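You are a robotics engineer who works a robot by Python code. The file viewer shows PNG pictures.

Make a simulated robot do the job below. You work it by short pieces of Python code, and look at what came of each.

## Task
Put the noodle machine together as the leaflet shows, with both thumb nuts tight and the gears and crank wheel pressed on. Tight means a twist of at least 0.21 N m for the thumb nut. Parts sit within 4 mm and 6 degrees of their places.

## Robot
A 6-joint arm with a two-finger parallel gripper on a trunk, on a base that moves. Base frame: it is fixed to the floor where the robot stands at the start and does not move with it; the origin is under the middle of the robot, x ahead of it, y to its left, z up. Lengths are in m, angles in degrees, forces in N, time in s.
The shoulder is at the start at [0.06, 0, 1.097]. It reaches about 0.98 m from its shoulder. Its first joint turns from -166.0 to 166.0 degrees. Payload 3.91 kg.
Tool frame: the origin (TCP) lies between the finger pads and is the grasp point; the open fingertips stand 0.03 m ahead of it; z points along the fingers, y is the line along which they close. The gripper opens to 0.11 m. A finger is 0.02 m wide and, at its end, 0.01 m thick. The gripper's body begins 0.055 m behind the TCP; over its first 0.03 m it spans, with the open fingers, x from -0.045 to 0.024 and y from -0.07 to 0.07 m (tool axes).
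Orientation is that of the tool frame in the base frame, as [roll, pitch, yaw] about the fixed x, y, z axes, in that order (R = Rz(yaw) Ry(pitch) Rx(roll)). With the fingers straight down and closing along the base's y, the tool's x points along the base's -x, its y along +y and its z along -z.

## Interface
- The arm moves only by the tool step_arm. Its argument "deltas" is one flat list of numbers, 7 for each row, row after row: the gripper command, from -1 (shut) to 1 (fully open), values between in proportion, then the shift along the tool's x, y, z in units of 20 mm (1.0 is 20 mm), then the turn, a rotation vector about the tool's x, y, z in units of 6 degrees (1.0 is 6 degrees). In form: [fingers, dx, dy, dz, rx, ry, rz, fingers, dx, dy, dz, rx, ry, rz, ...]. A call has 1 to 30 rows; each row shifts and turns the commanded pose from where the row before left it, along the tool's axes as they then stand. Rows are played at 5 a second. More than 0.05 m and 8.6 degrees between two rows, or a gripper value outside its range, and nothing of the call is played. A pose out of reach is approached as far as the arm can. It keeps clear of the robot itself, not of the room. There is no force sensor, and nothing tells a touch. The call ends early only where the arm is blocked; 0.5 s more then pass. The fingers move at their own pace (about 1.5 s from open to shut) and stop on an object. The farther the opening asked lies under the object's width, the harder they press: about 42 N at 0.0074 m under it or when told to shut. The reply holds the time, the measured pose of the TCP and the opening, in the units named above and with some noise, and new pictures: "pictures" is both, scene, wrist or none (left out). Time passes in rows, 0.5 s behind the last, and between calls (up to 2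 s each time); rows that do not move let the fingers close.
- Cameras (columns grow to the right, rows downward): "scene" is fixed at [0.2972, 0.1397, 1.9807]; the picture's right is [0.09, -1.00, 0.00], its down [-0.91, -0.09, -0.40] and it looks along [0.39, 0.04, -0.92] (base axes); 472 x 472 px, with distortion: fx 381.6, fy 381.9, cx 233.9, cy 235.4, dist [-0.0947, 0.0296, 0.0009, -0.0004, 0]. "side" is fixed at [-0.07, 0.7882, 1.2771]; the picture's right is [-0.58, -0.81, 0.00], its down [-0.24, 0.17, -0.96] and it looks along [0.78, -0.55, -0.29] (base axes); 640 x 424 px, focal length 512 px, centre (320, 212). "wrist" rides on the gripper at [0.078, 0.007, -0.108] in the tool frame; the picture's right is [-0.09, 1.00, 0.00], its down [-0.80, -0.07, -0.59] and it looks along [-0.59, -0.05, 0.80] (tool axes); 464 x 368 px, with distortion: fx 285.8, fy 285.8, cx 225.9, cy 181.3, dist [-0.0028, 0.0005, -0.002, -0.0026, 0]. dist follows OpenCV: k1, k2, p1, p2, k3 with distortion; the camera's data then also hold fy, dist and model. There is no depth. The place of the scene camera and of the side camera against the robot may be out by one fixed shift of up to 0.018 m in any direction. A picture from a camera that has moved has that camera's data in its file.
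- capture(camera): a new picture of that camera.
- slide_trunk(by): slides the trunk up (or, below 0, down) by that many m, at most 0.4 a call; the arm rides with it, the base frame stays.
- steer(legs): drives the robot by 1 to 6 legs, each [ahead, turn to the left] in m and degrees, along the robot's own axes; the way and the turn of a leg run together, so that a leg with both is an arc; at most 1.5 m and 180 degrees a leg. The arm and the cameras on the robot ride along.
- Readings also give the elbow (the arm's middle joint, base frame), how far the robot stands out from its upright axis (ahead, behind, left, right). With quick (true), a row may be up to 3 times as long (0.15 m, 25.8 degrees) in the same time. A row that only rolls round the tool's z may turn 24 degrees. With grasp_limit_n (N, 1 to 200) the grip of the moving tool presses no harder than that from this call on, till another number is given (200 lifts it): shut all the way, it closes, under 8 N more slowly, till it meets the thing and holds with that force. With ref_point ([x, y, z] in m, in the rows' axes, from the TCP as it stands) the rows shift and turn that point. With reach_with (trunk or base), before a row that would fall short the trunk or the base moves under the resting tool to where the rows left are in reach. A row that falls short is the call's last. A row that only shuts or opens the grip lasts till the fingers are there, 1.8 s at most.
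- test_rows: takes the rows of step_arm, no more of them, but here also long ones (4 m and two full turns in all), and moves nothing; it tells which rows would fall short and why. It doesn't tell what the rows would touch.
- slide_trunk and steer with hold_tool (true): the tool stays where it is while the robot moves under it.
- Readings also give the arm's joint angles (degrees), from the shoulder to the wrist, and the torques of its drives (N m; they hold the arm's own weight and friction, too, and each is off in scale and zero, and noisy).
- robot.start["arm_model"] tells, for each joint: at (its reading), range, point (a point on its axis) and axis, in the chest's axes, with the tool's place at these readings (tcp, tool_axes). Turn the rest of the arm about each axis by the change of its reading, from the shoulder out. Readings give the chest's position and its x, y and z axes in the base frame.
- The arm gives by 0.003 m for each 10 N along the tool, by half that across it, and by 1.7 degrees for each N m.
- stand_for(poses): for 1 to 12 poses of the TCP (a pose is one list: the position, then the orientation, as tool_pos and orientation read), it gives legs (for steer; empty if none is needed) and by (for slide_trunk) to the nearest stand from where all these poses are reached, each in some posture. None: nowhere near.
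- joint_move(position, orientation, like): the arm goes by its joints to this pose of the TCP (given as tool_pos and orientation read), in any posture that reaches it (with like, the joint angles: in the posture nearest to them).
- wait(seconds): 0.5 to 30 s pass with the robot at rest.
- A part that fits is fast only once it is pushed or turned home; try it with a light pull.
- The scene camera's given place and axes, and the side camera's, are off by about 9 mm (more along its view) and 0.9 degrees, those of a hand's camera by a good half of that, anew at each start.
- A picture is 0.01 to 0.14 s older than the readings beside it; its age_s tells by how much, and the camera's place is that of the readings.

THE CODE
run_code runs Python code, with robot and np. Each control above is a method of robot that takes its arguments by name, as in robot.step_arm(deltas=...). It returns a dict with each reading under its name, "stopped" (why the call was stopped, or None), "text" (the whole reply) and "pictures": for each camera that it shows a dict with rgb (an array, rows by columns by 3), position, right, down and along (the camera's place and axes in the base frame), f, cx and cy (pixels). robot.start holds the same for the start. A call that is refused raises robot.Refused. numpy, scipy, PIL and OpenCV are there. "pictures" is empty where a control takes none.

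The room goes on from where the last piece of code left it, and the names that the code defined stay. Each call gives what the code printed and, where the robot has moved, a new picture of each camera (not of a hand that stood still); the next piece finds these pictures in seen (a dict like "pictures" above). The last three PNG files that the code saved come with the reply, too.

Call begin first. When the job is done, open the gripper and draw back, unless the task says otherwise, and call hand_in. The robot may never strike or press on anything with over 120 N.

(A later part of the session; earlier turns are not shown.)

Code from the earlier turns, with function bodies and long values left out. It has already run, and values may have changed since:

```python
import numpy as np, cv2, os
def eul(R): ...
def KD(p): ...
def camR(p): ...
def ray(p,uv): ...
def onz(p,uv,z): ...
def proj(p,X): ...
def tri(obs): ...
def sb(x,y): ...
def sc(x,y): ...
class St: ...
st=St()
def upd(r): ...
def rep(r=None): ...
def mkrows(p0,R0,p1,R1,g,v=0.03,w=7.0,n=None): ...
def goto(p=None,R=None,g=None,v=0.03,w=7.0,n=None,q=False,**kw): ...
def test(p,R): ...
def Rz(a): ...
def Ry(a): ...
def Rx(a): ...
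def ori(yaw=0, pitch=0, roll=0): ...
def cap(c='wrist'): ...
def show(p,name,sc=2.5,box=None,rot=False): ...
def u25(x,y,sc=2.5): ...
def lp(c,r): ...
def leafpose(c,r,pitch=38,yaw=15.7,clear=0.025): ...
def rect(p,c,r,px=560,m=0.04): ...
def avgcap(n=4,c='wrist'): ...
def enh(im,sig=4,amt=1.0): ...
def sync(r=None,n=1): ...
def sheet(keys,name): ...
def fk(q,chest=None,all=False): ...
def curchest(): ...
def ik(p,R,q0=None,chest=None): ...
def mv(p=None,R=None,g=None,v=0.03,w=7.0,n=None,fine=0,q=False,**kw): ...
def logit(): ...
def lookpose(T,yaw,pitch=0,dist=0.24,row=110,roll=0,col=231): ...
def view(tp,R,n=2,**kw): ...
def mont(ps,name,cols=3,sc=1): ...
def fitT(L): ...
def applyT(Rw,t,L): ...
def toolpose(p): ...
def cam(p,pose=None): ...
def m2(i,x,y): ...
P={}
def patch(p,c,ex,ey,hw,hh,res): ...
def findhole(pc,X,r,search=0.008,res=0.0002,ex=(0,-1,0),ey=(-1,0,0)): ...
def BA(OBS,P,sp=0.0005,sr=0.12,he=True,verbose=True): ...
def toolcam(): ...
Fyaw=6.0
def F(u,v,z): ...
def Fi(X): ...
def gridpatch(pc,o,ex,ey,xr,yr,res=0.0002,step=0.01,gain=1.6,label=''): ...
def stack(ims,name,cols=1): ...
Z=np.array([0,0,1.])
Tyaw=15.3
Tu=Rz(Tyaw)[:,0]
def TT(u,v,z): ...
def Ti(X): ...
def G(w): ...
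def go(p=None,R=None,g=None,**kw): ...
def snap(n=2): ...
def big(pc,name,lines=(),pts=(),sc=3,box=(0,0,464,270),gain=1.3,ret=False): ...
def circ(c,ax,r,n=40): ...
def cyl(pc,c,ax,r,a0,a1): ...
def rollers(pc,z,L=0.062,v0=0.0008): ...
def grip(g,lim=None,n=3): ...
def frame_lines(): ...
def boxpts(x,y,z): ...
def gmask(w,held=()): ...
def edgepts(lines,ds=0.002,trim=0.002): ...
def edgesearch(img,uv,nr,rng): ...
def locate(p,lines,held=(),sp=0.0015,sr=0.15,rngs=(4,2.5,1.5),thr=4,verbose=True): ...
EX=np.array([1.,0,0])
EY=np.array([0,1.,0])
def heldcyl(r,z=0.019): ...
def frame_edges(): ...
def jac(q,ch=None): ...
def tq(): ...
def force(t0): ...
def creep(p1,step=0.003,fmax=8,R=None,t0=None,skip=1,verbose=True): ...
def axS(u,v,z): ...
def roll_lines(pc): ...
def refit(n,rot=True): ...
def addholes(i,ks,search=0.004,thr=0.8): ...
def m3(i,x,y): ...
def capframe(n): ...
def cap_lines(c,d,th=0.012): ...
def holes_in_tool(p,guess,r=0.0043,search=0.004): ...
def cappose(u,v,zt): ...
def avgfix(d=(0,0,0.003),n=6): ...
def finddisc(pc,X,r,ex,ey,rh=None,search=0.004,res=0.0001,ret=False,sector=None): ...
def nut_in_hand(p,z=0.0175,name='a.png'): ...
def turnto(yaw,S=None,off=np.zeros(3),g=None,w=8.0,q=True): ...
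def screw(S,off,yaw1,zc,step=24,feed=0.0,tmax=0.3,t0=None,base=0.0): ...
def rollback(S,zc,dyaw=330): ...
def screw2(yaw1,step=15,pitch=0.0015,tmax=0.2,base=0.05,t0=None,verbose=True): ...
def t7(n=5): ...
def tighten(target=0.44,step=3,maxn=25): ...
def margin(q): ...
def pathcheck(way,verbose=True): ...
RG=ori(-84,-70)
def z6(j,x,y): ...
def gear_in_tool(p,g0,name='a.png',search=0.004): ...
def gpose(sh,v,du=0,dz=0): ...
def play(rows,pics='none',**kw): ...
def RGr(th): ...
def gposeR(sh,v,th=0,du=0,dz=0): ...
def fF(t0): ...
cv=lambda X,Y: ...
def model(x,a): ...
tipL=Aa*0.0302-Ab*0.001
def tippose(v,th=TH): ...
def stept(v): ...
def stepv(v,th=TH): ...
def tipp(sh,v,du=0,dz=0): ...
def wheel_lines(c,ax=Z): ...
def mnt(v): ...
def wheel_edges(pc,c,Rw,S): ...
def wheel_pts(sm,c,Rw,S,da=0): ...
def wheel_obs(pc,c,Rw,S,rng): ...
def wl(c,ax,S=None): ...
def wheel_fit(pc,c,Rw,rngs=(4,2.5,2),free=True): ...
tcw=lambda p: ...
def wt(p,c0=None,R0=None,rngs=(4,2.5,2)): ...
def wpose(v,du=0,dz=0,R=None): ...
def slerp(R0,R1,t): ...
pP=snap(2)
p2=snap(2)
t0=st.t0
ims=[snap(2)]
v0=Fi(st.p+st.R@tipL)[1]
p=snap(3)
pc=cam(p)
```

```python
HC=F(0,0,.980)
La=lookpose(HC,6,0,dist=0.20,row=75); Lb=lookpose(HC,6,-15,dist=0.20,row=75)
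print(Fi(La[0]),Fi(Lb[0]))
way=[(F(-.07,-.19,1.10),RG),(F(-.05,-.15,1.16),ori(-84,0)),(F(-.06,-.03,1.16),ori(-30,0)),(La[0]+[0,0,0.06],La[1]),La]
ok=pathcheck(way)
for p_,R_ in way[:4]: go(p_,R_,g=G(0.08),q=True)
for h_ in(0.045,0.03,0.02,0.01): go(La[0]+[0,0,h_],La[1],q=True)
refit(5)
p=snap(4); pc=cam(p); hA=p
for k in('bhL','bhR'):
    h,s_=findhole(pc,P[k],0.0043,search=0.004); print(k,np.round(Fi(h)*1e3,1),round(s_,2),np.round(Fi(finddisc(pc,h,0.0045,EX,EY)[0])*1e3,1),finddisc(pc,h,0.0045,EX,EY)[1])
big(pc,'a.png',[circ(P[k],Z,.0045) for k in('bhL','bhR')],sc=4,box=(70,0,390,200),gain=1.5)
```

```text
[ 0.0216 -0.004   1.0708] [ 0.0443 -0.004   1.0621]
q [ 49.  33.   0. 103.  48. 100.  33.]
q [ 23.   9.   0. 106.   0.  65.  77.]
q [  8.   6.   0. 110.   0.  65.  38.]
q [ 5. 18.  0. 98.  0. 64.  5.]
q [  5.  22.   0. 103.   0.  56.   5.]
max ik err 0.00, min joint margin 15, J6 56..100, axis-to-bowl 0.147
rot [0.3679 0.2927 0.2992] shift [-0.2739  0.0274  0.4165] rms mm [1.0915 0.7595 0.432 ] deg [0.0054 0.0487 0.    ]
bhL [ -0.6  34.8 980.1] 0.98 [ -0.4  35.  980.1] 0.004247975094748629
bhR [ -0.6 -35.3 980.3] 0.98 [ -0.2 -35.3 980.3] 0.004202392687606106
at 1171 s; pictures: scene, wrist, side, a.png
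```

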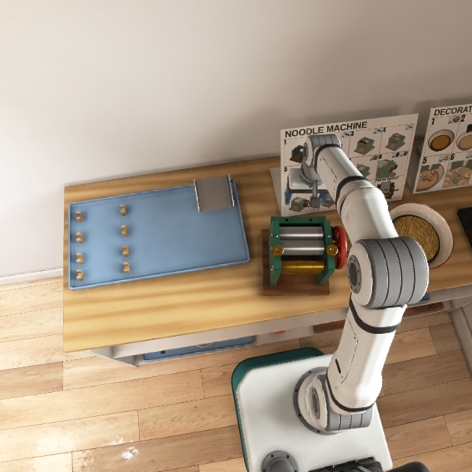

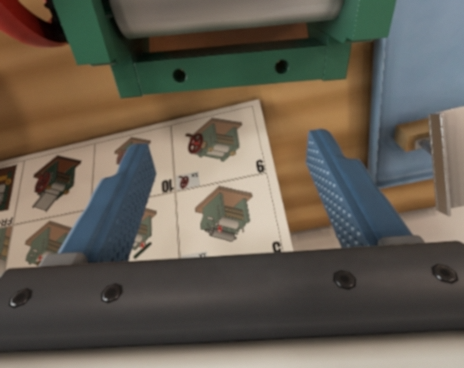

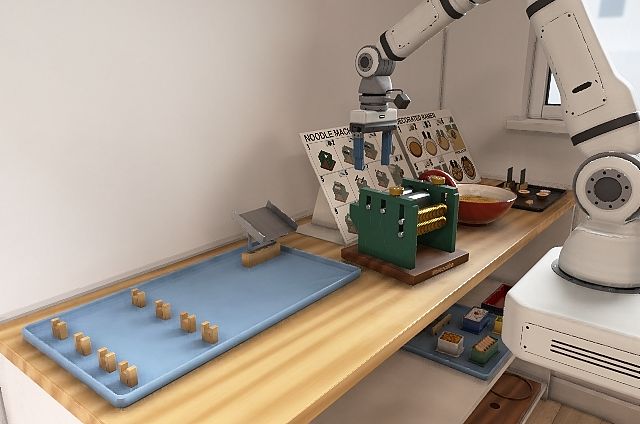

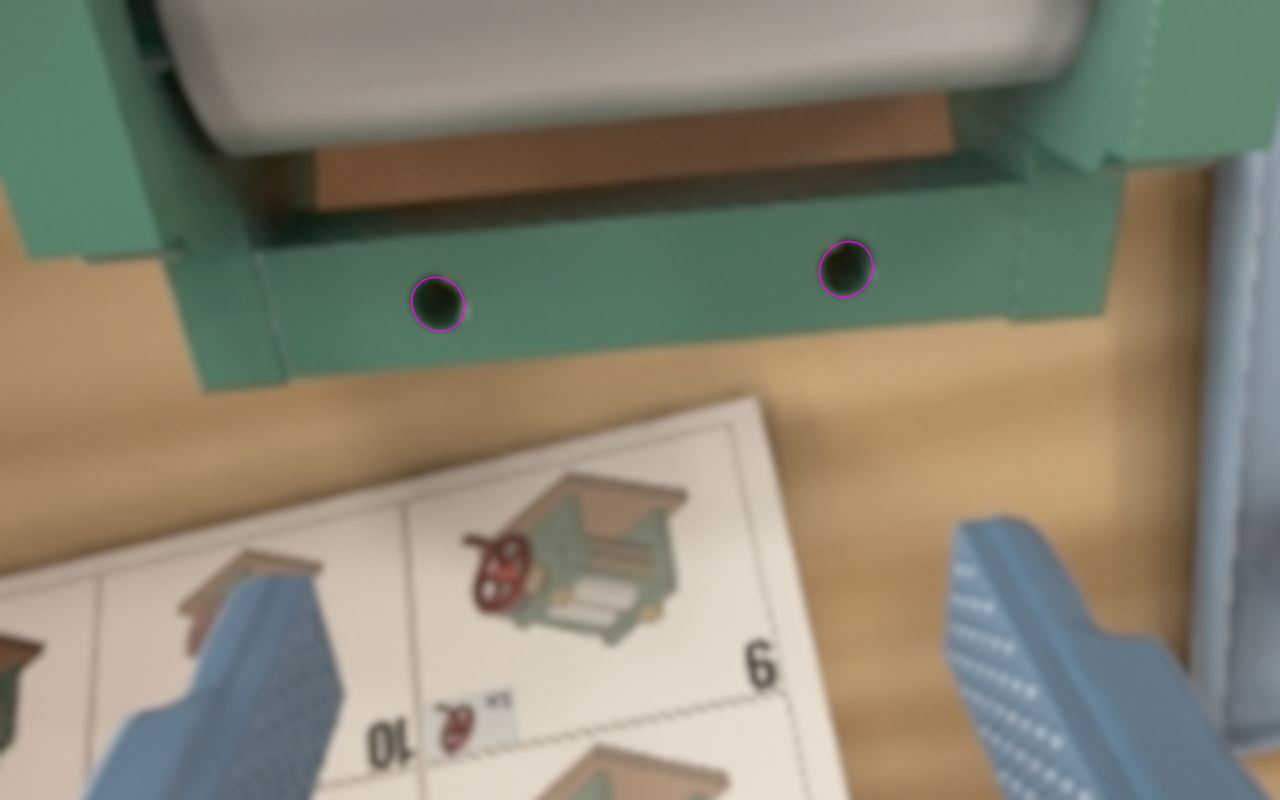

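```python
for k in('fFL','fBL','fBR','fFR'): print(k,np.round(Ti(P[k])*1e3,1))
def boxpts(xr,yr,zr,s=0.008):
    g=[np.linspace(a,b,max(2,int(abs(b-a)/s)+1)) for a,b in(xr,yr,zr)]; return np.stack(np.meshgrid(*g),-1).reshape(-1,3)
def handpts(w):
    return np.vstack([boxpts((-.01,.01),(w/2,w/2+.015),(-.055,.03)),boxpts((-.01,.01),(-w/2-.015,-w/2),(-.055,.03)),boxpts((-.045,.024),(-.07,.07),(-.11,-.055),.012),boxpts((.05,.105),(-.02,.03),(-.135,-.095),.012),boxpts((-.05,.05),(-.05,.05),(-.3,-.11),.02)])
from scipy.spatial import cKDTree
tu=Ti(P['fFL']); tb=Ti(P['fBR'])
ft=boxpts((tu[0],tb[0]),(tb[1],tu[1]),(0,1),0.006); ft=ft[ft[:,2]<0.001]; ft[:,2]=0.943+(ft[:,0]-tu[0])/(tb[0]-tu[0])*0.038
OB={'feed':np.array([TT(*q) for q in np.vstack([ft,ft-[0,0,.015],boxpts((.17,.2),(tb[1],tu[1]),(.86,.94))])]),
    'frame':np.array([F(*q) for q in np.vstack([boxpts((-.18,.012),(-.082,.082),(.86,1.04),.012),boxpts((-.15,-.025),(-.12,-.095),(.92,1.05),.012)])])}
KT={k:cKDTree(v) for k,v in OB.items()}
def clear(p,R,w=None,keys=None):
    H=np.array(p)+handpts(st.last['width'] if w is None else w)@R.T
    d={k:round(float(t.query(H)[0].min()),3) for k,t in KT.items() if keys is None or k in keys}; d['zmin']=round(float(H[:,2].min()),3); return d
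vm=(tu[1]+tb[1])/2; FT=TT(.18,vm,.925)
LL=[lookpose(FT,15,-5,dist=0.27,row=80),lookpose(FT,15,45,dist=0.26,row=80),lookpose(FT,-30,40,dist=0.26,row=80),lookpose(FT,-75,55,dist=0.26,row=80)]
for L in LL: print(np.round(L[0],3),clear(*L,w=0.08))
pathcheck([(st.p+[0,0,0.06],st.R)]+LL)
```

```text
fFL [ 117.7 -315.5  942.1]
fBL [ 208.1 -313.8  981.5]
fBR [ 210.7 -423.9  978.2]
fFR [ 118.4 -422.5  942.9]
[0.884 0.269 1.081] {'feed': 0.071, 'frame': 0.158, 'zmin': 1.051}
[0.773 0.239 1.03 ] {'feed': 0.064, 'frame': 0.071, 'zmin': 1.001}
[0.788 0.313 1.038] {'feed': 0.058, 'frame': 0.161, 'zmin': 1.009}
[0.837 0.385 1.01 ] {'feed': 0.041, 'frame': 0.25, 'zmin': 0.979}
q [ 5. 18.  0. 97.  0. 66.  4.]
q [-15.  50.   0.  52.   1.  83.  16.]
q [ -25.   22.    0.  121. -106.   19.  126.]
q [-36.  38.   0.  88. -49.  58. 110.]
q [-37.  82.   0.  11. -48. 113. 116.]
max ik err 20.26, min joint margin 2, J6 16..113, axis-to-bowl 0.347
at 1171 s; pictures: none, as the robot has not moved
```

```python
LL=[lookpose(FT,15,-5,dist=0.26,row=80),lookpose(FT,-30,20,dist=0.26,row=80),lookpose(FT,-45,45,dist=0.26,row=70),lookpose(FT,-70,40,dist=0.26,row=80)]
for L in LL: print(np.round(L[0],3),clear(*L,w=0.08))
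ok=pathcheck([(st.p+[0,0,0.06],st.R)]+LL)
fv=[]
if ok:
    go(st.p+[0,0,0.06],q=True)
    for L in LL:
        go(L[0]+[0,0,0.02],L[1],q=True)
        for h_ in(0.013,0.006,0): go(L[0]+[0,0,h_],L[1],q=True)
        refit(4); fv.append(snap(4))
    stack([big(cam(i),None,[[P[k] for k in('fFL','fBL','fBR','fFR','fFL')]],sc=3,box=(90,0,370,200),gain=1.5,ret=True) for i in fv],'a.png',2)
```

```text
[0.886 0.27  1.072] {'feed': 0.061, 'frame': 0.159, 'zmin': 1.041}
[0.827 0.291 1.064] {'feed': 0.06, 'frame': 0.146, 'zmin': 1.032}
[0.798 0.337 1.037] {'feed': 0.056, 'frame': 0.187, 'zmin': 1.008}
[0.836 0.357 1.038] {'feed': 0.041, 'frame': 0.221, 'zmin': 1.009}
q [ 5. 18.  0. 97.  0. 66.  4.]
q [-15.  50.   0.  53.   1.  82.  16.]
q [-26.  38.   0.  79. -22.  59.  83.]
q [-37.  47.   0.  73. -47.  74. 118.]
q [-33.  65.   0.  36. -35.  99. 120.]
max ik err 0.00, min joint margin 16, J6 59..99, axis-to-bowl 0.347
rot [-0.1993 -0.1293  0.0195] shift [ 1.2302 -0.472  -1.1623] rms mm [0.5015 0.5749 0.6185] deg [0.0529 0.0307 0.0037]
rot [-0.0705 -0.2125 -0.0078] shift [-1.0542  0.6691 -0.4684] rms mm [0.8596 0.4473 0.2237] deg [0.0486 0.0782 0.0133]
rot [ 0.2676  0.2679 -0.15  ] shift [ 0.0886 -0.3862  0.4699] rms mm [0.4352 0.3422 0.3537] deg [0.0307 0.0305 0.0866]
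rot [-0.4066  0.0906  0.0565] shift [ 0.4047 -0.5711 -0.5374] rms mm [0.5864 0.8189 0.6379] deg [0.0669 0.077  0.0678]
at 1186 s; pictures: scene, wrist, side, a.png
```

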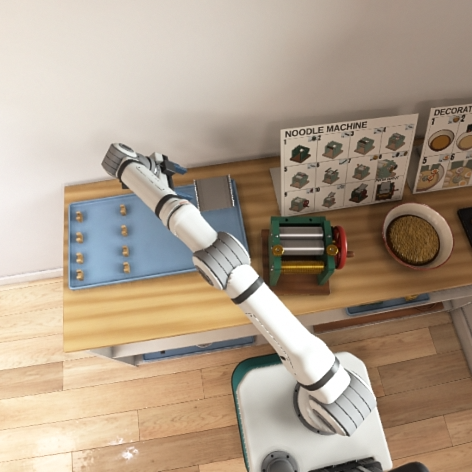

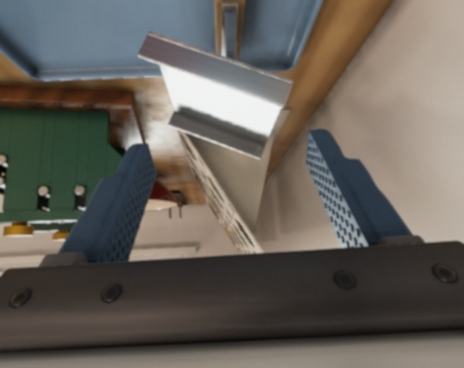

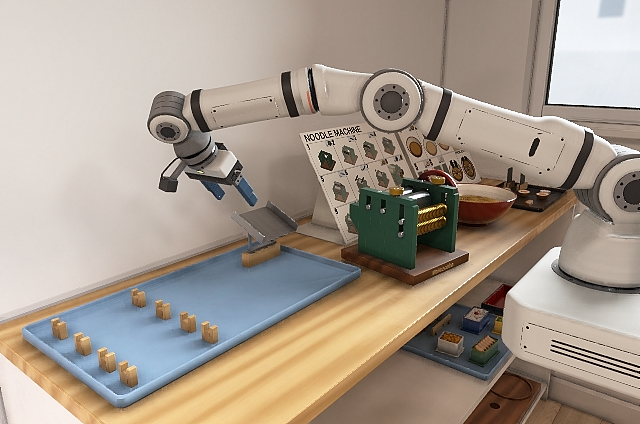

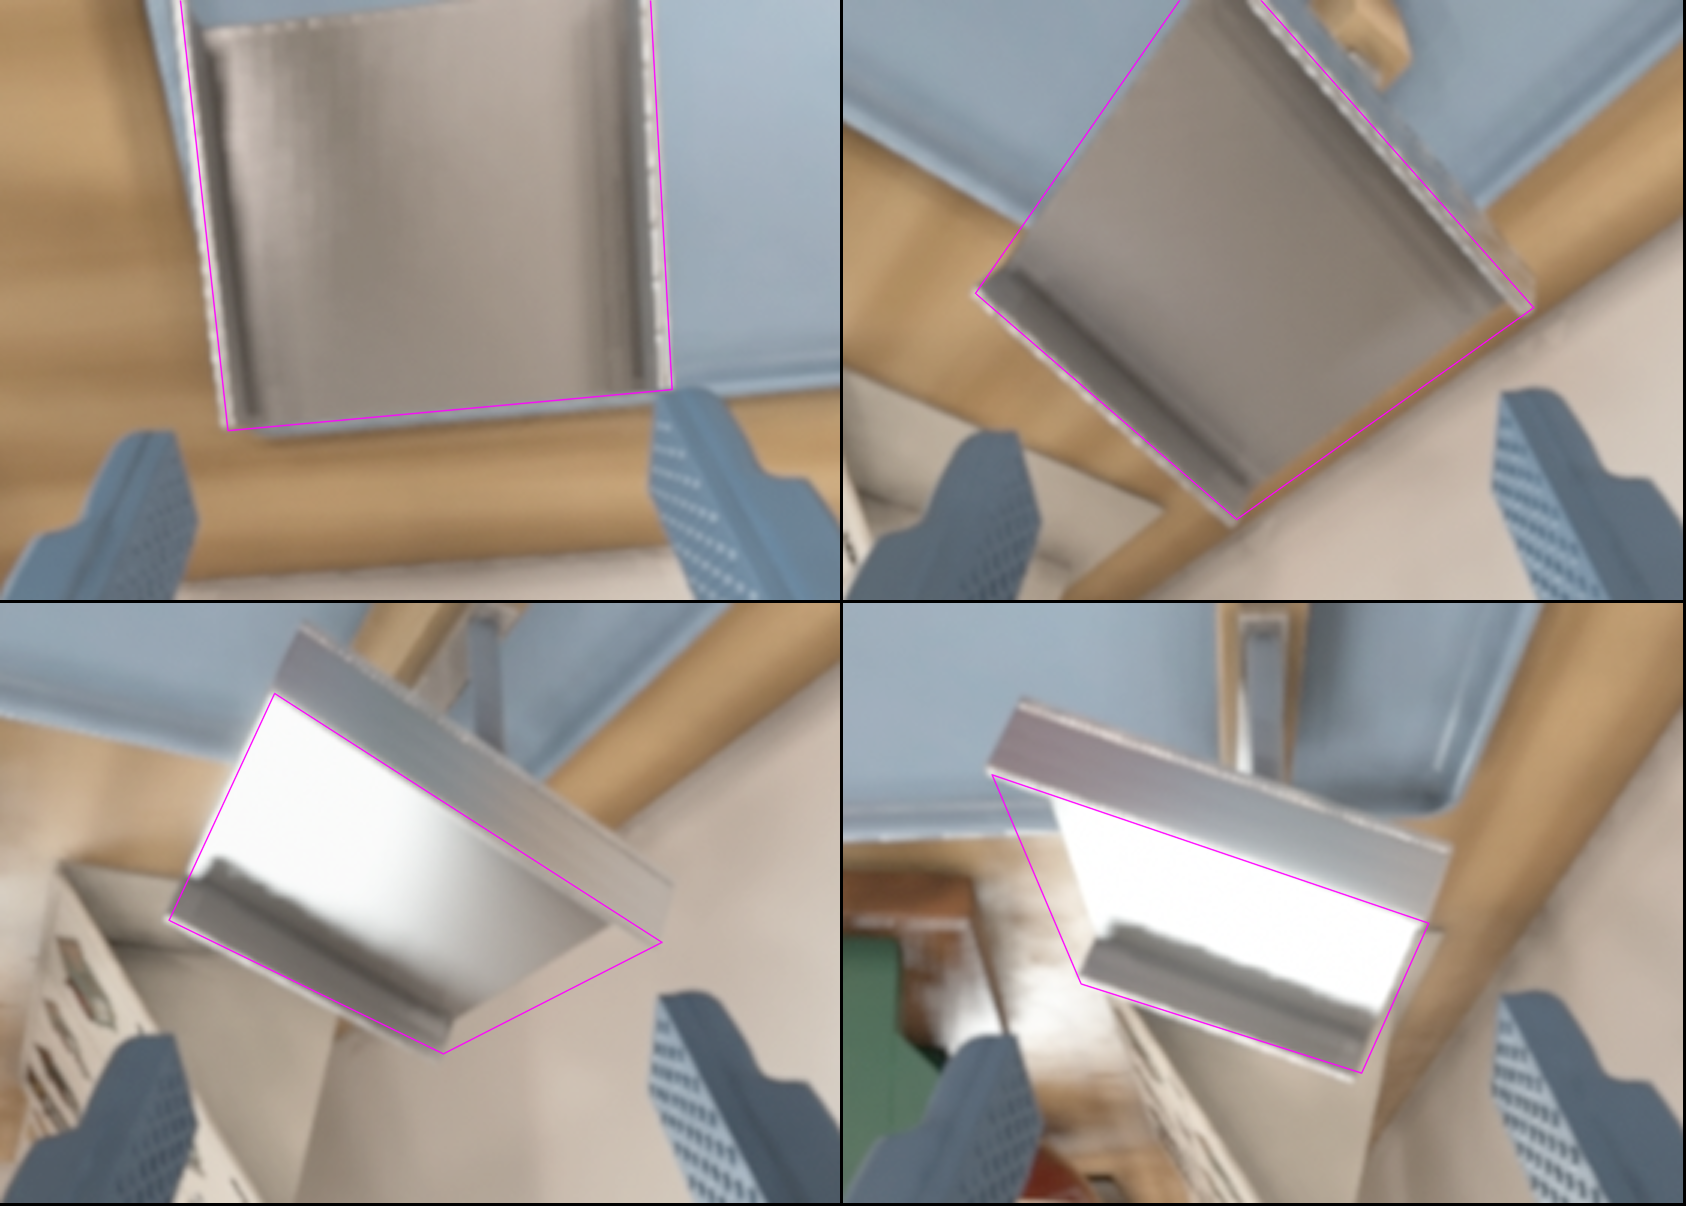

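```python
FL=TT(.18,-.335,.91)
LL=[lookpose(FL,-70,40,dist=0.24,row=75),lookpose(FL,-40,45,dist=0.24,row=75)]
for L in LL: print(np.round(L[0],3),clear(*L,w=0.08))
ok=pathcheck(LL)
if ok and all(clear(*L,w=0.08)['feed']>0.03 for L in LL):
    for L in LL:
        go(L[0]+[0,0,0.02],L[1],q=True)
        for h_ in(0.013,0.006,0): go(L[0]+[0,0,h_],L[1],q=True)
        refit(4); fv.append(snap(4))
    stack([big(cam(i),None,sc=4,box=(120,0,340,200),gain=1.5,ret=True) for i in fv[-2:]],'a.png',2)
```

```text
[0.833 0.372 1.016] {'feed': 0.036, 'frame': 0.237, 'zmin': 0.986}
[0.796 0.354 1.009] {'feed': 0.042, 'frame': 0.202, 'zmin': 0.98}
q [-34.  70.   0.  30. -34. 101. 120.]
q [-39.  49.   0.  74. -49.  70. 118.]
max ik err 0.00, min joint margin 14, J6 70..101, axis-to-bowl 0.639
rot [-0.0152 -0.3936  0.0558] shift [-0.4541  0.5732 -0.3233] rms mm [0.1858 0.3551 0.5874] deg [0.0859 0.0349 0.0995]
rot [ 0.3273  0.2495 -0.0869] shift [-0.4836  0.8501 -0.3475] rms mm [0.458  0.475  0.4602] deg [0.0296 0.0712 0.143 ]
at 1192 s; pictures: scene, wrist, side, a.png
```

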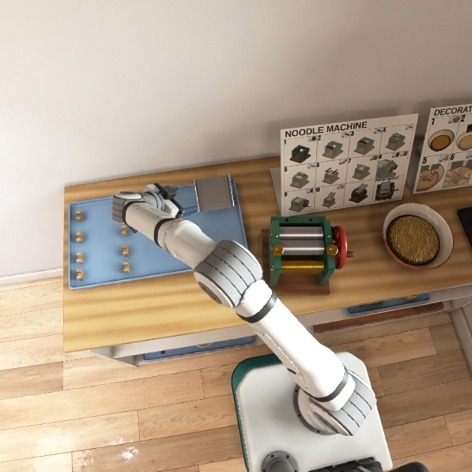

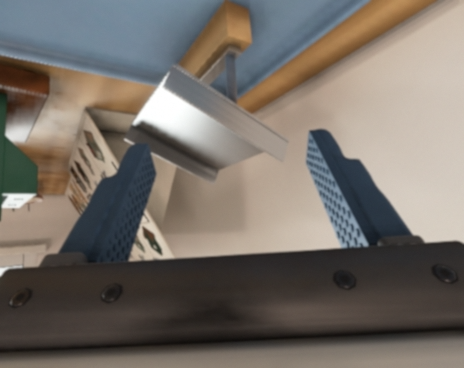

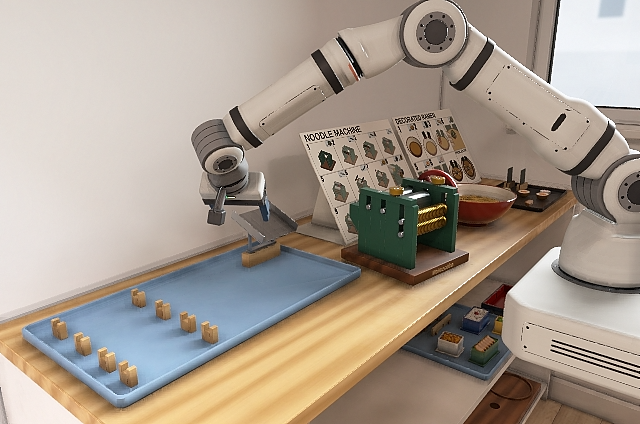

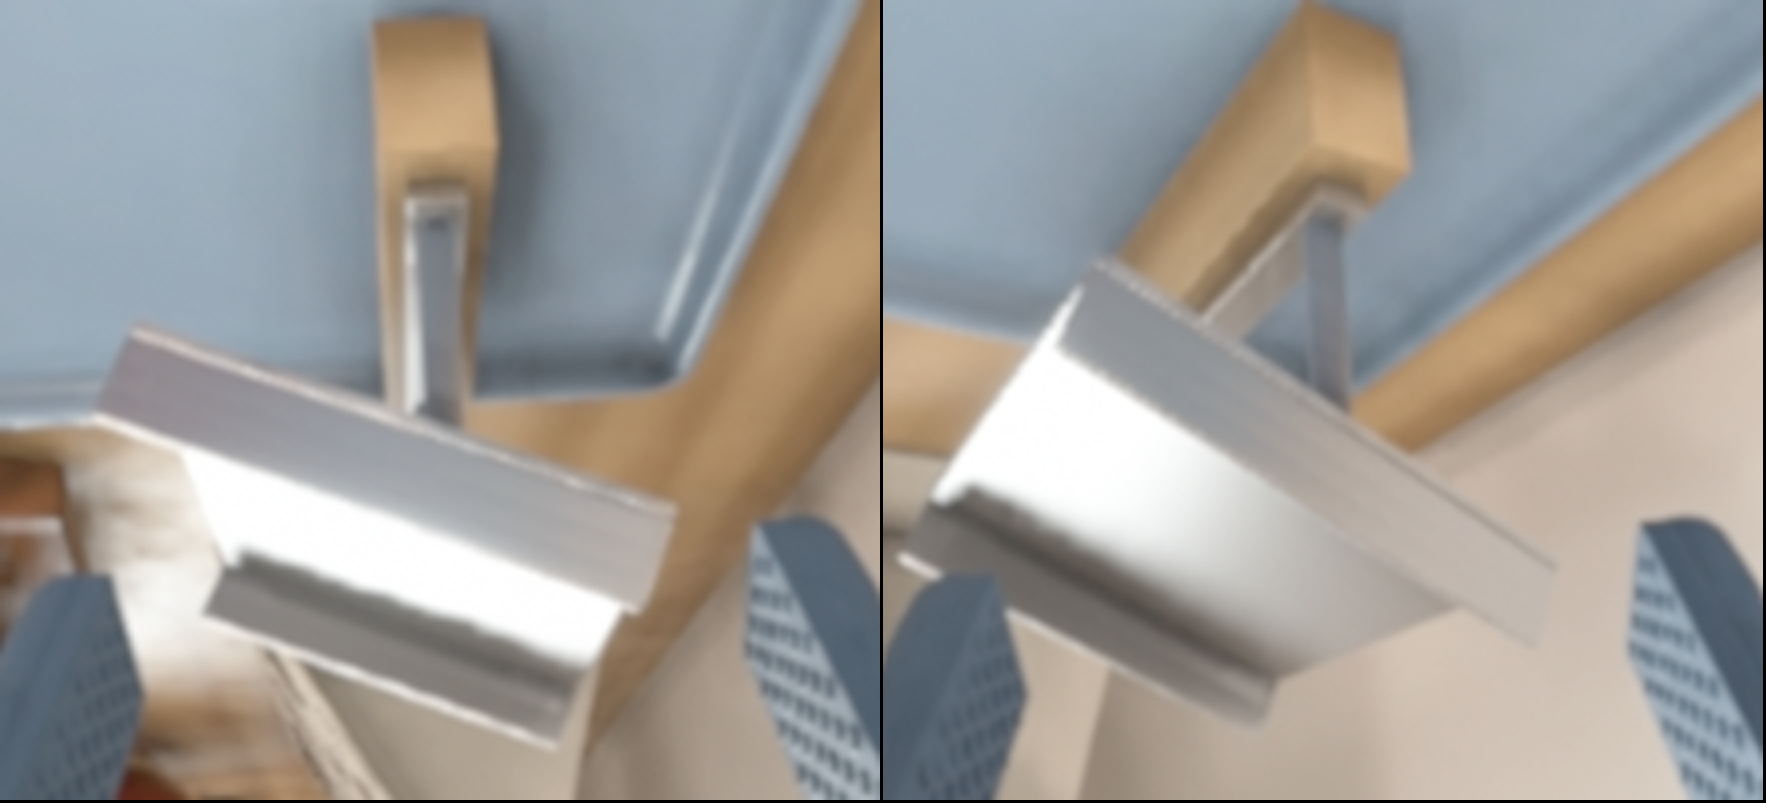

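```python
c4,c5=cam(fv[4]),cam(fv[5]); px=lambda X,Y:(120+(X+.5)/4-.5,(Y+.5)/4-.5)
pts={'LFb':((138,325),(217,260)),'LFt':((96,418),(174,350)),'LBb':((677,510),(674,567)),'LBt':((638,612),(652,648)),'RFt':((203,615),(15,558)),'RBt':((556,748),(379,725)),
'barF':((406,203),(432,200)),'barB':((467,203),(485,215)),'hoF':((378,150),(429,142)),'hoB':((499,148),(527,172)),'hoFb':((373,22),(422,3)),'hoBb':((487,20),(515,42))}
for k,(a,b) in pts.items():
    X,e=tri([(c4,px(*a)),(c5,px(*b))]); print(k,np.round(Ti(X)*1e3,1),np.round(np.array(e)*1e3,1))
ims=[gridpatch(c,TT(0,-.314,0),Tu,Z,(.105,.225),(.995,.915),res=0.00015,gain=1.3) for c in(c4,c5)]+[gridpatch(c,TT(0,-.33,0),Tu,Z,(.155,.215),(.95,.87),res=0.00015,gain=1.3) for c in(c4,c5)]
stack(ims,'a.png',2)
```

```text
LFb [ 124.6 -315.9  924.6] [0. 0.]
LFt [ 117.1 -316.4  941.5] [0.4 0.4]
LBb [ 215.4 -314.9  965.4] [0.3 0.3]
LBt [ 206.7 -314.2  982.7] [0.4 0.4]
RFt [ 117.2 -425.9  940.6] [0.5 0.5]
RBt [ 207.2 -419.8  981.1] [2. 2.]
barF [ 173.8 -327.3  893.3] [0. 0.]
barB [ 185.6 -326.6  893.9] [0.3 0.3]
hoF [ 168.9 -319.6  887.7] [0. 0.]
hoB [ 191.9 -320.3  886.9] [0.5 0.5]
hoFb [ 169.6 -319.5  858.8] [0. 0.]
hoBb [ 191.9 -320.3  858.2] [0.2 0.2]
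at 1192 s; pictures: a.png
```

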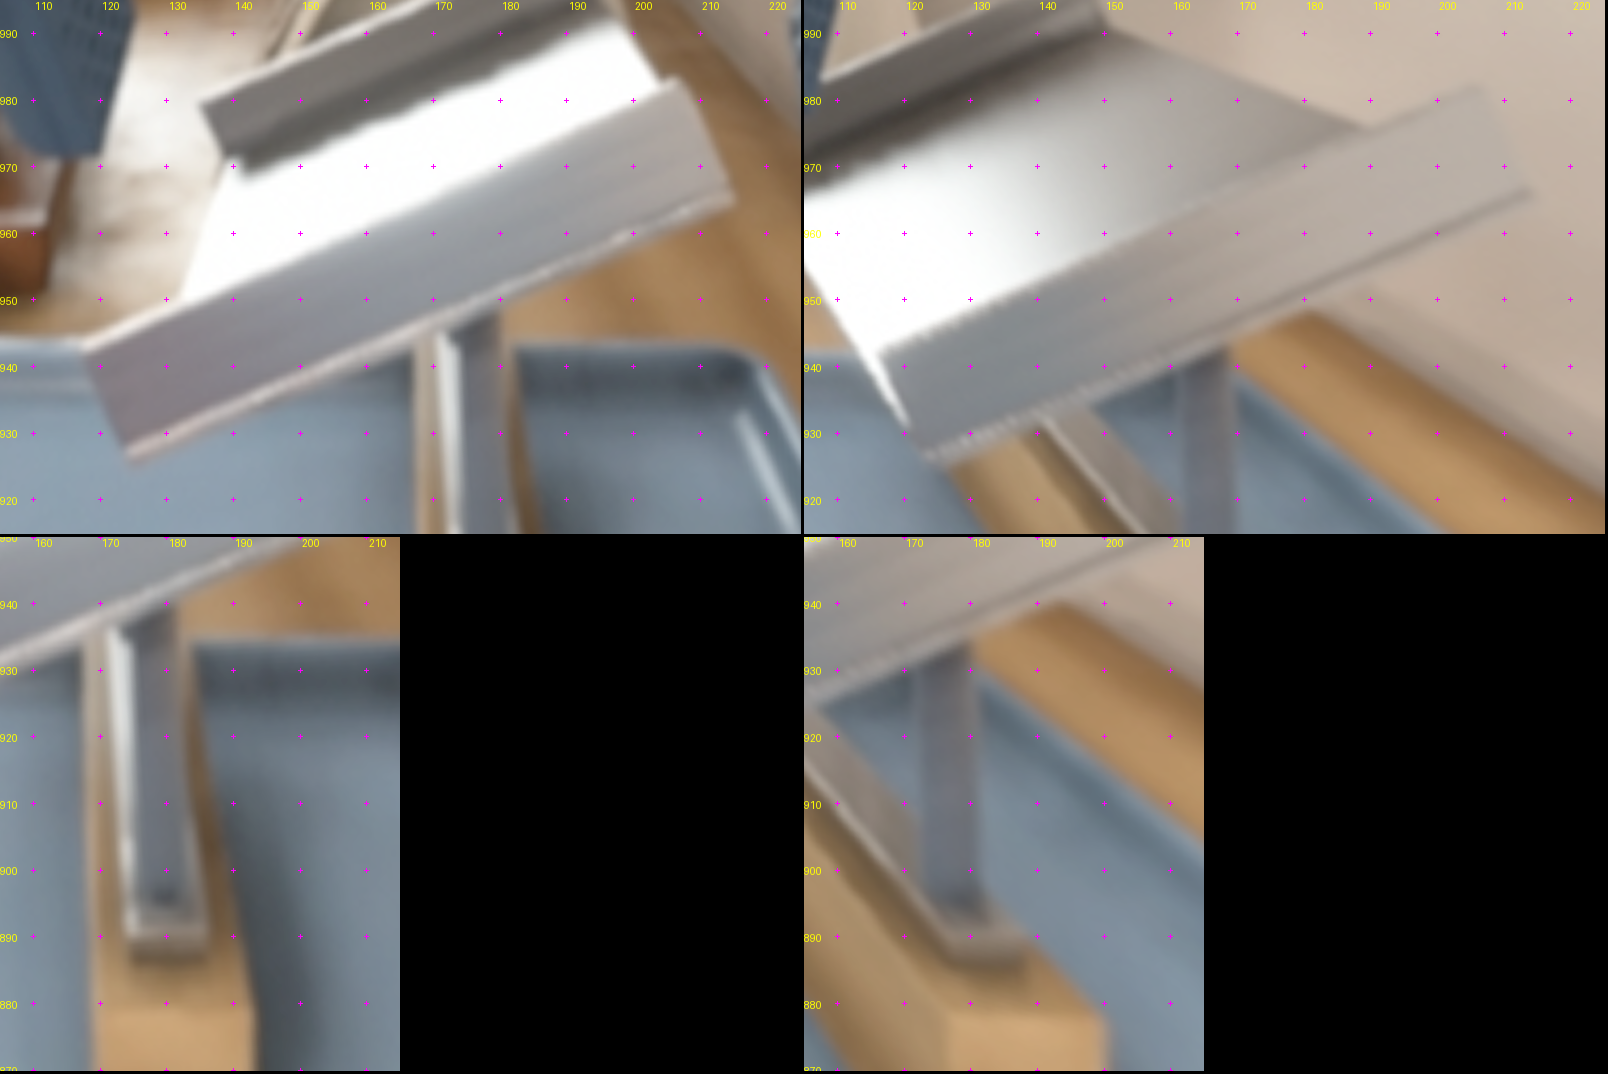

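```python
SL=24.3; cs,sn=np.cos(np.radians(SL)),np.sin(np.radians(SL))
# feed tray body frame: origin between pegs at crossbar underside, x back, y left, z up
FO_t=TT(.1798,-.370,.888); FR_t=Rz(Tyaw)
sB=np.array([cs,0,sn]); nB=np.array([-sn,0,cs]); mB=np.array([-.0178,0,.074]); FW=0.055
def fpt(s,y,n): return mB+sB*s+EY*y+nB*n
def feed_lines(o,R):
    L=[]
    for sg in(1,-1):
        L.append([fpt(-.05,sg*FW,0),fpt(.05,sg*FW,0),fpt(.05,sg*FW,-.019),fpt(-.05,sg*FW,-.019),fpt(-.05,sg*FW,0)])
        L.append([fpt(-.05,sg*(FW-.003),-.0165),fpt(-.05,sg*(FW-.003),0),fpt(.05,sg*(FW-.003),0),fpt(.05,sg*(FW-.003),-.0165)])
    for s in(-.05,.05): L.append([fpt(s,FW,-.0165),fpt(s,-FW,-.0165)])
    out=[[o+R@q for q in l] for l in L]
    out.append(([o+R@np.array(q) for q in[(-.006,.043,.005),(.006,.043,.005),(.006,-.043,.005),(-.006,-.043,.005),(-.006,.043,.005)]],(0,255,255)))
    return out
RF=ori(Tyaw,SL); gF=FO_t+FR_t@fpt(0.004,FW-.0015,0.0145); nW=FR_t@nB
def fplace(h): return F(0,0,.980+h)+Rz(Fyaw)@fpt(0.004,FW-.0015,0.0145)
RFm=ori(Fyaw,SL)
print(clear(gF+nW*0.05,RF,0.02))
ok=pathcheck([(st.p+[0,0,0.05],st.R),(gF+nW*0.09,RF),(gF,RF),(gF+[0,0,0.2],RF),(fplace(0.1),RFm),(fplace(0),RFm)])
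if ok:
    go(st.p+[0,0,0.05],q=True); go(gF+nW*0.09,RF,g=G(0.02),q=True)
    for h_ in(0.075,0.06,0.05,0.04): go(gF+nW*h_,RF,q=True)
    refit(5); fv.append(snap(4))
    stack([big(cam(fv[-1]),None,feed_lines(FO_t,FR_t),sc=4,box=(10,0,290,200),gain=1.3,ret=True)]+[big(cam(fv[i]),None,feed_lines(FO_t,FR_t),sc=4,box=(130,0,330,200),gain=1.3,ret=True) for i in(0,)],'a.png',2)
    stack([big(cam(fv[i]),None,feed_lines(FO_t,FR_t),sc=4,box=(120,0,330,200),gain=1.3,ret=True) for i in(1,5)],'b.png',2)
```

```text
{'feed': 0.035, 'frame': 0.141, 'zmin': 0.991}
q [-39.  46.   0.  72. -47.  73. 114.]
q [-26.  30.   0.  94. -18.  35.  39.]
q [-24.  40.   0.  90. -21.  29.  41.]
q [-24.  29.   0.  77. -12.  53.  30.]
q [ -5.   2.   0. 116.  -9.  39.  21.]
q [ -5.   9.   0. 124. -15.  24.  27.]
max ik err 0.00, min joint margin 23, J6 24..73, axis-to-bowl 0.363
rot [-0.054   0.0064  0.0571] shift [-0.6685 -0.8915  0.9202] rms mm [0.9904 0.8091 0.7396] deg [0.0179 0.2249 0.0731]
at 1197 s; pictures: scene, wrist, side, b.png
```

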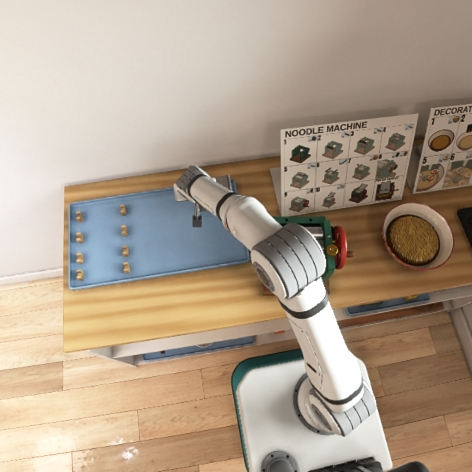

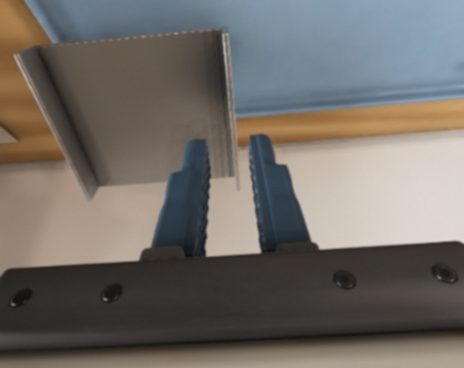

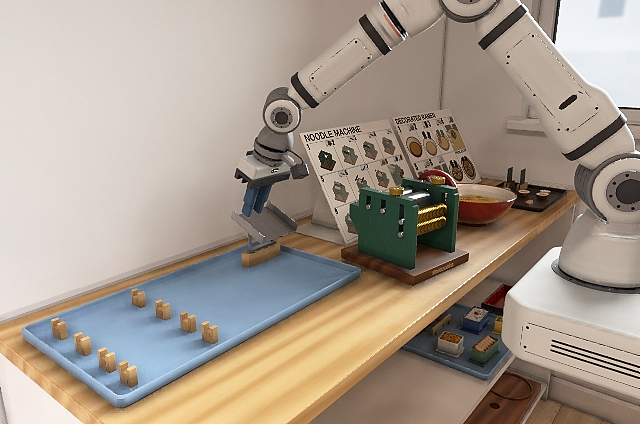

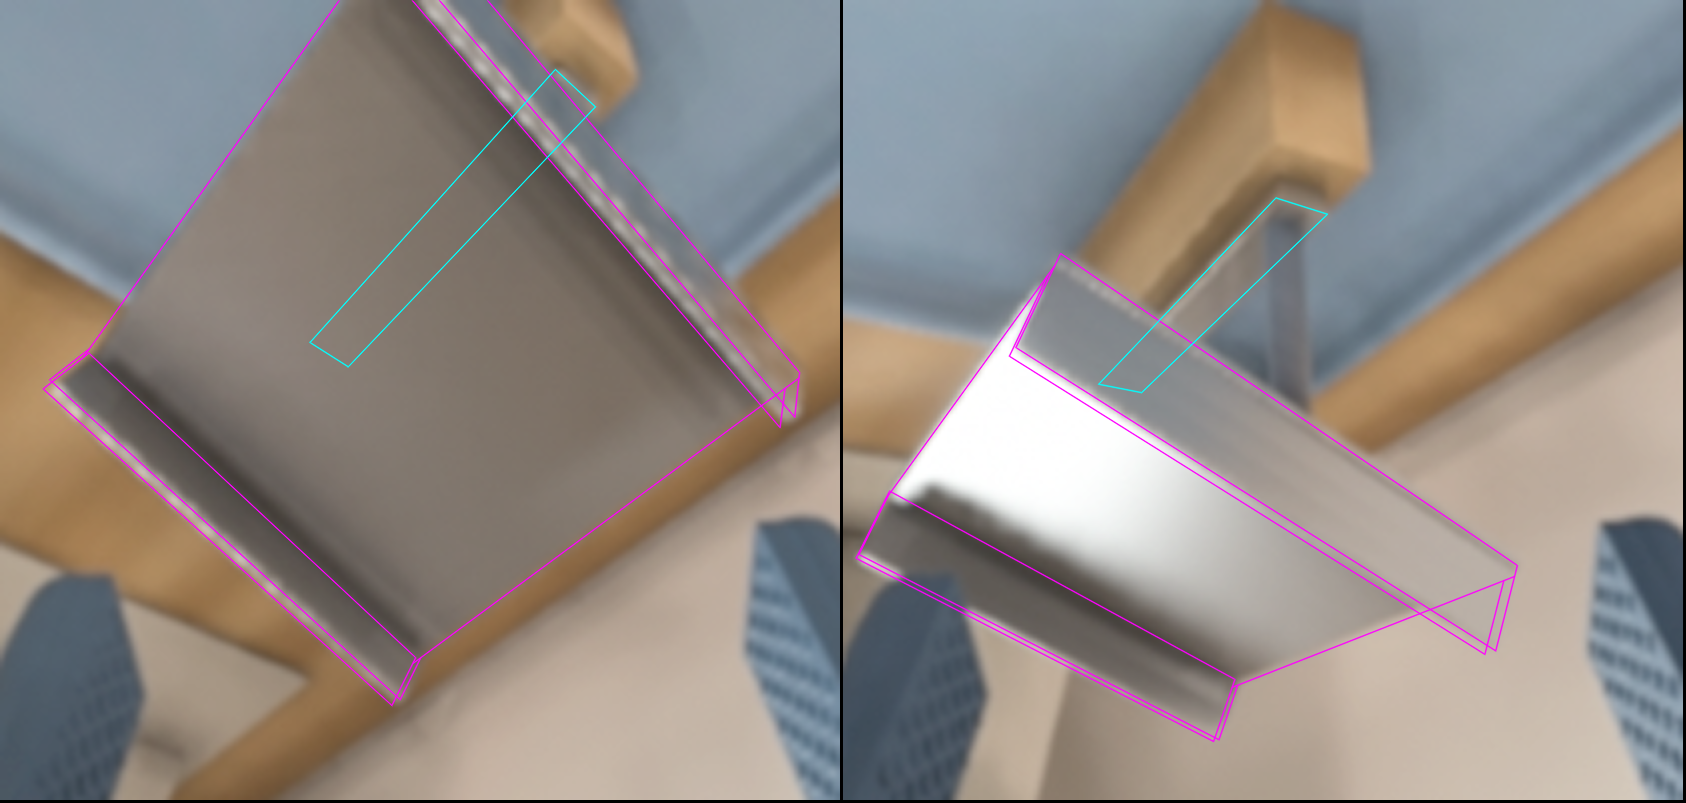

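```python
big(cam(fv[-1]),'c.png',feed_lines(FO_t,FR_t),sc=5,box=(0,10,280,210),gain=1.4)
big(cam(fv[0]),'d.png',feed_lines(FO_t,FR_t),sc=5,box=(130,0,330,160),gain=1.3)
```

```text
at 1197 s; pictures: c.png, d.png
```

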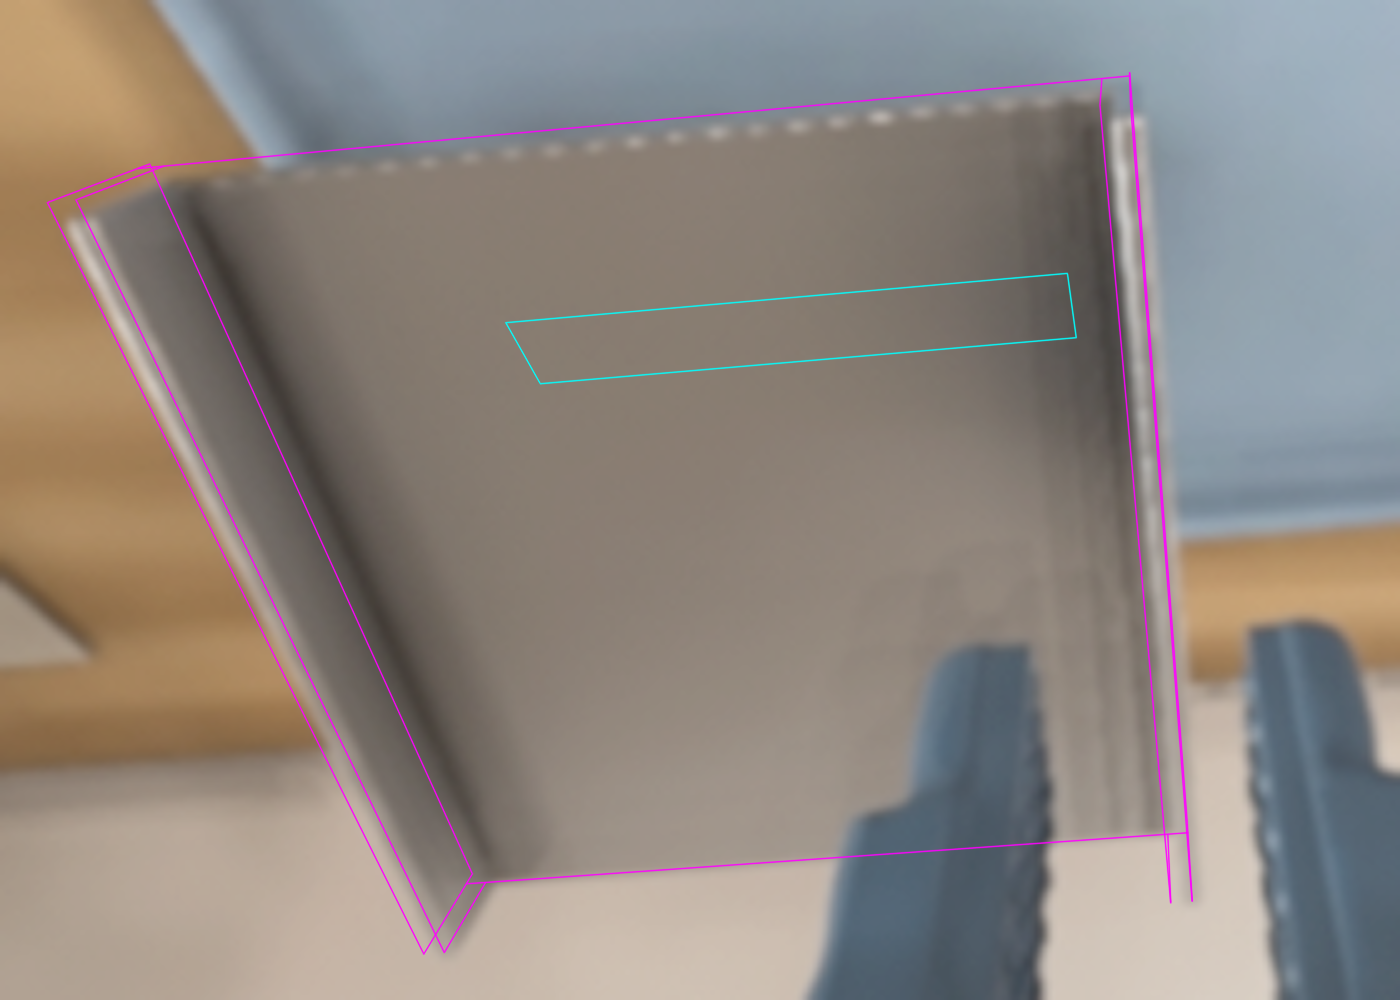

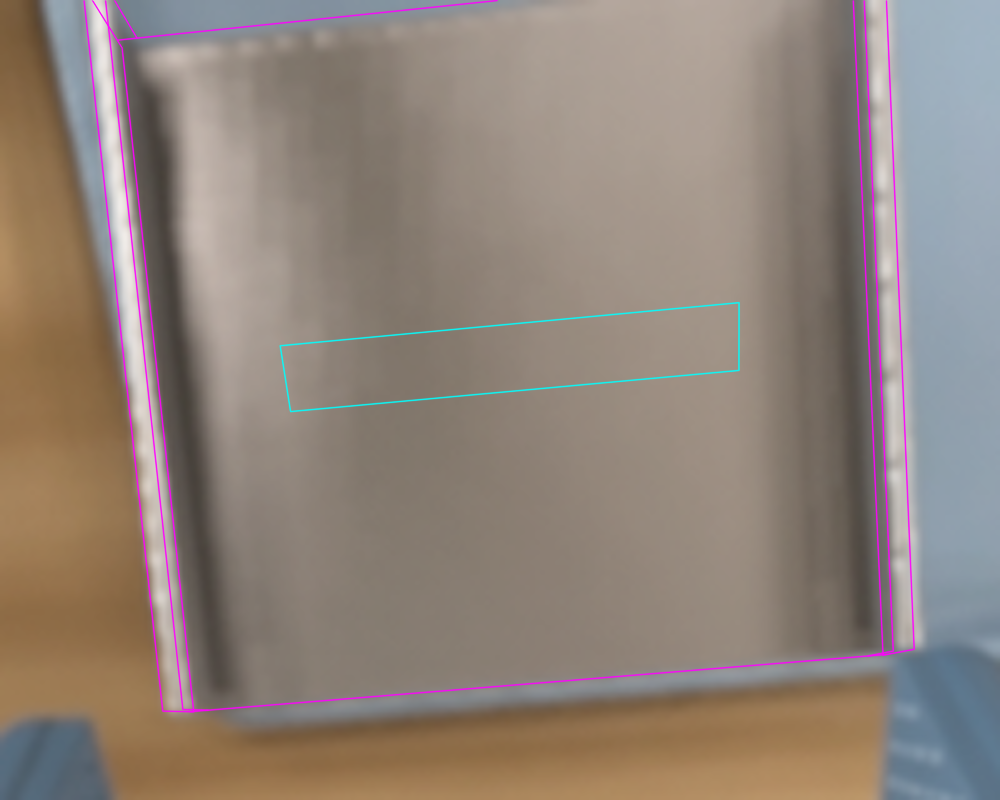

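```python
FO_t=TT(.1803,-.3692,.888); gF=FO_t+FR_t@fpt(0.004,FW-.0015,0.0145)
go(gF+nW*0.028,RF,q=True); go(gF+nW*0.02,RF,q=True)
ok=creep(gF,step=0.0034,fmax=5); print(ok)
p=snap(4); fv.append(p)
big(cam(p),'c.png',feed_lines(FO_t,FR_t),sc=5,box=(0,50,280,260),gain=1.4)
```

```text
cmd [ 81.6 298.9 992.1] meas-cmd [ 1.8 -1.2  0.2] F [0. 0. 0.] M [0. 0. 0.] w 0.0205
cmd [ 83.  299.2 989. ] meas-cmd [-0.1 -1.7  0.6] F [-0.6 -1.1  0.1] M [ 0.15 -0.22  0.05] w 0.0205
cmd [ 84.3 299.4 986. ] meas-cmd [ 0.2  0.3 -0.7] F [-1.9 -0.5  1.3] M [ 0.06 -0.23  0.03] w 0.0205
cmd [ 85.7 299.6 982.9] meas-cmd [0.9 0.1 0.4] F [-0.2 -0.5  0.1] M [ 0.1  -0.1   0.05] w 0.0205
cmd [ 87.  299.8 979.9] meas-cmd [ 1.   0.3 -0.6] F [-0.  -0.4  0.2] M [ 0.07 -0.04  0.04] w 0.0205
cmd [ 88.4 300.1 976.9] meas-cmd [ 1.  -0.3 -0.1] F [-1.2 -0.6  0.1] M [ 0.1  -0.26  0.01] w 0.0205
True
at 1202 s; pictures: scene, wrist, side, c.png
```

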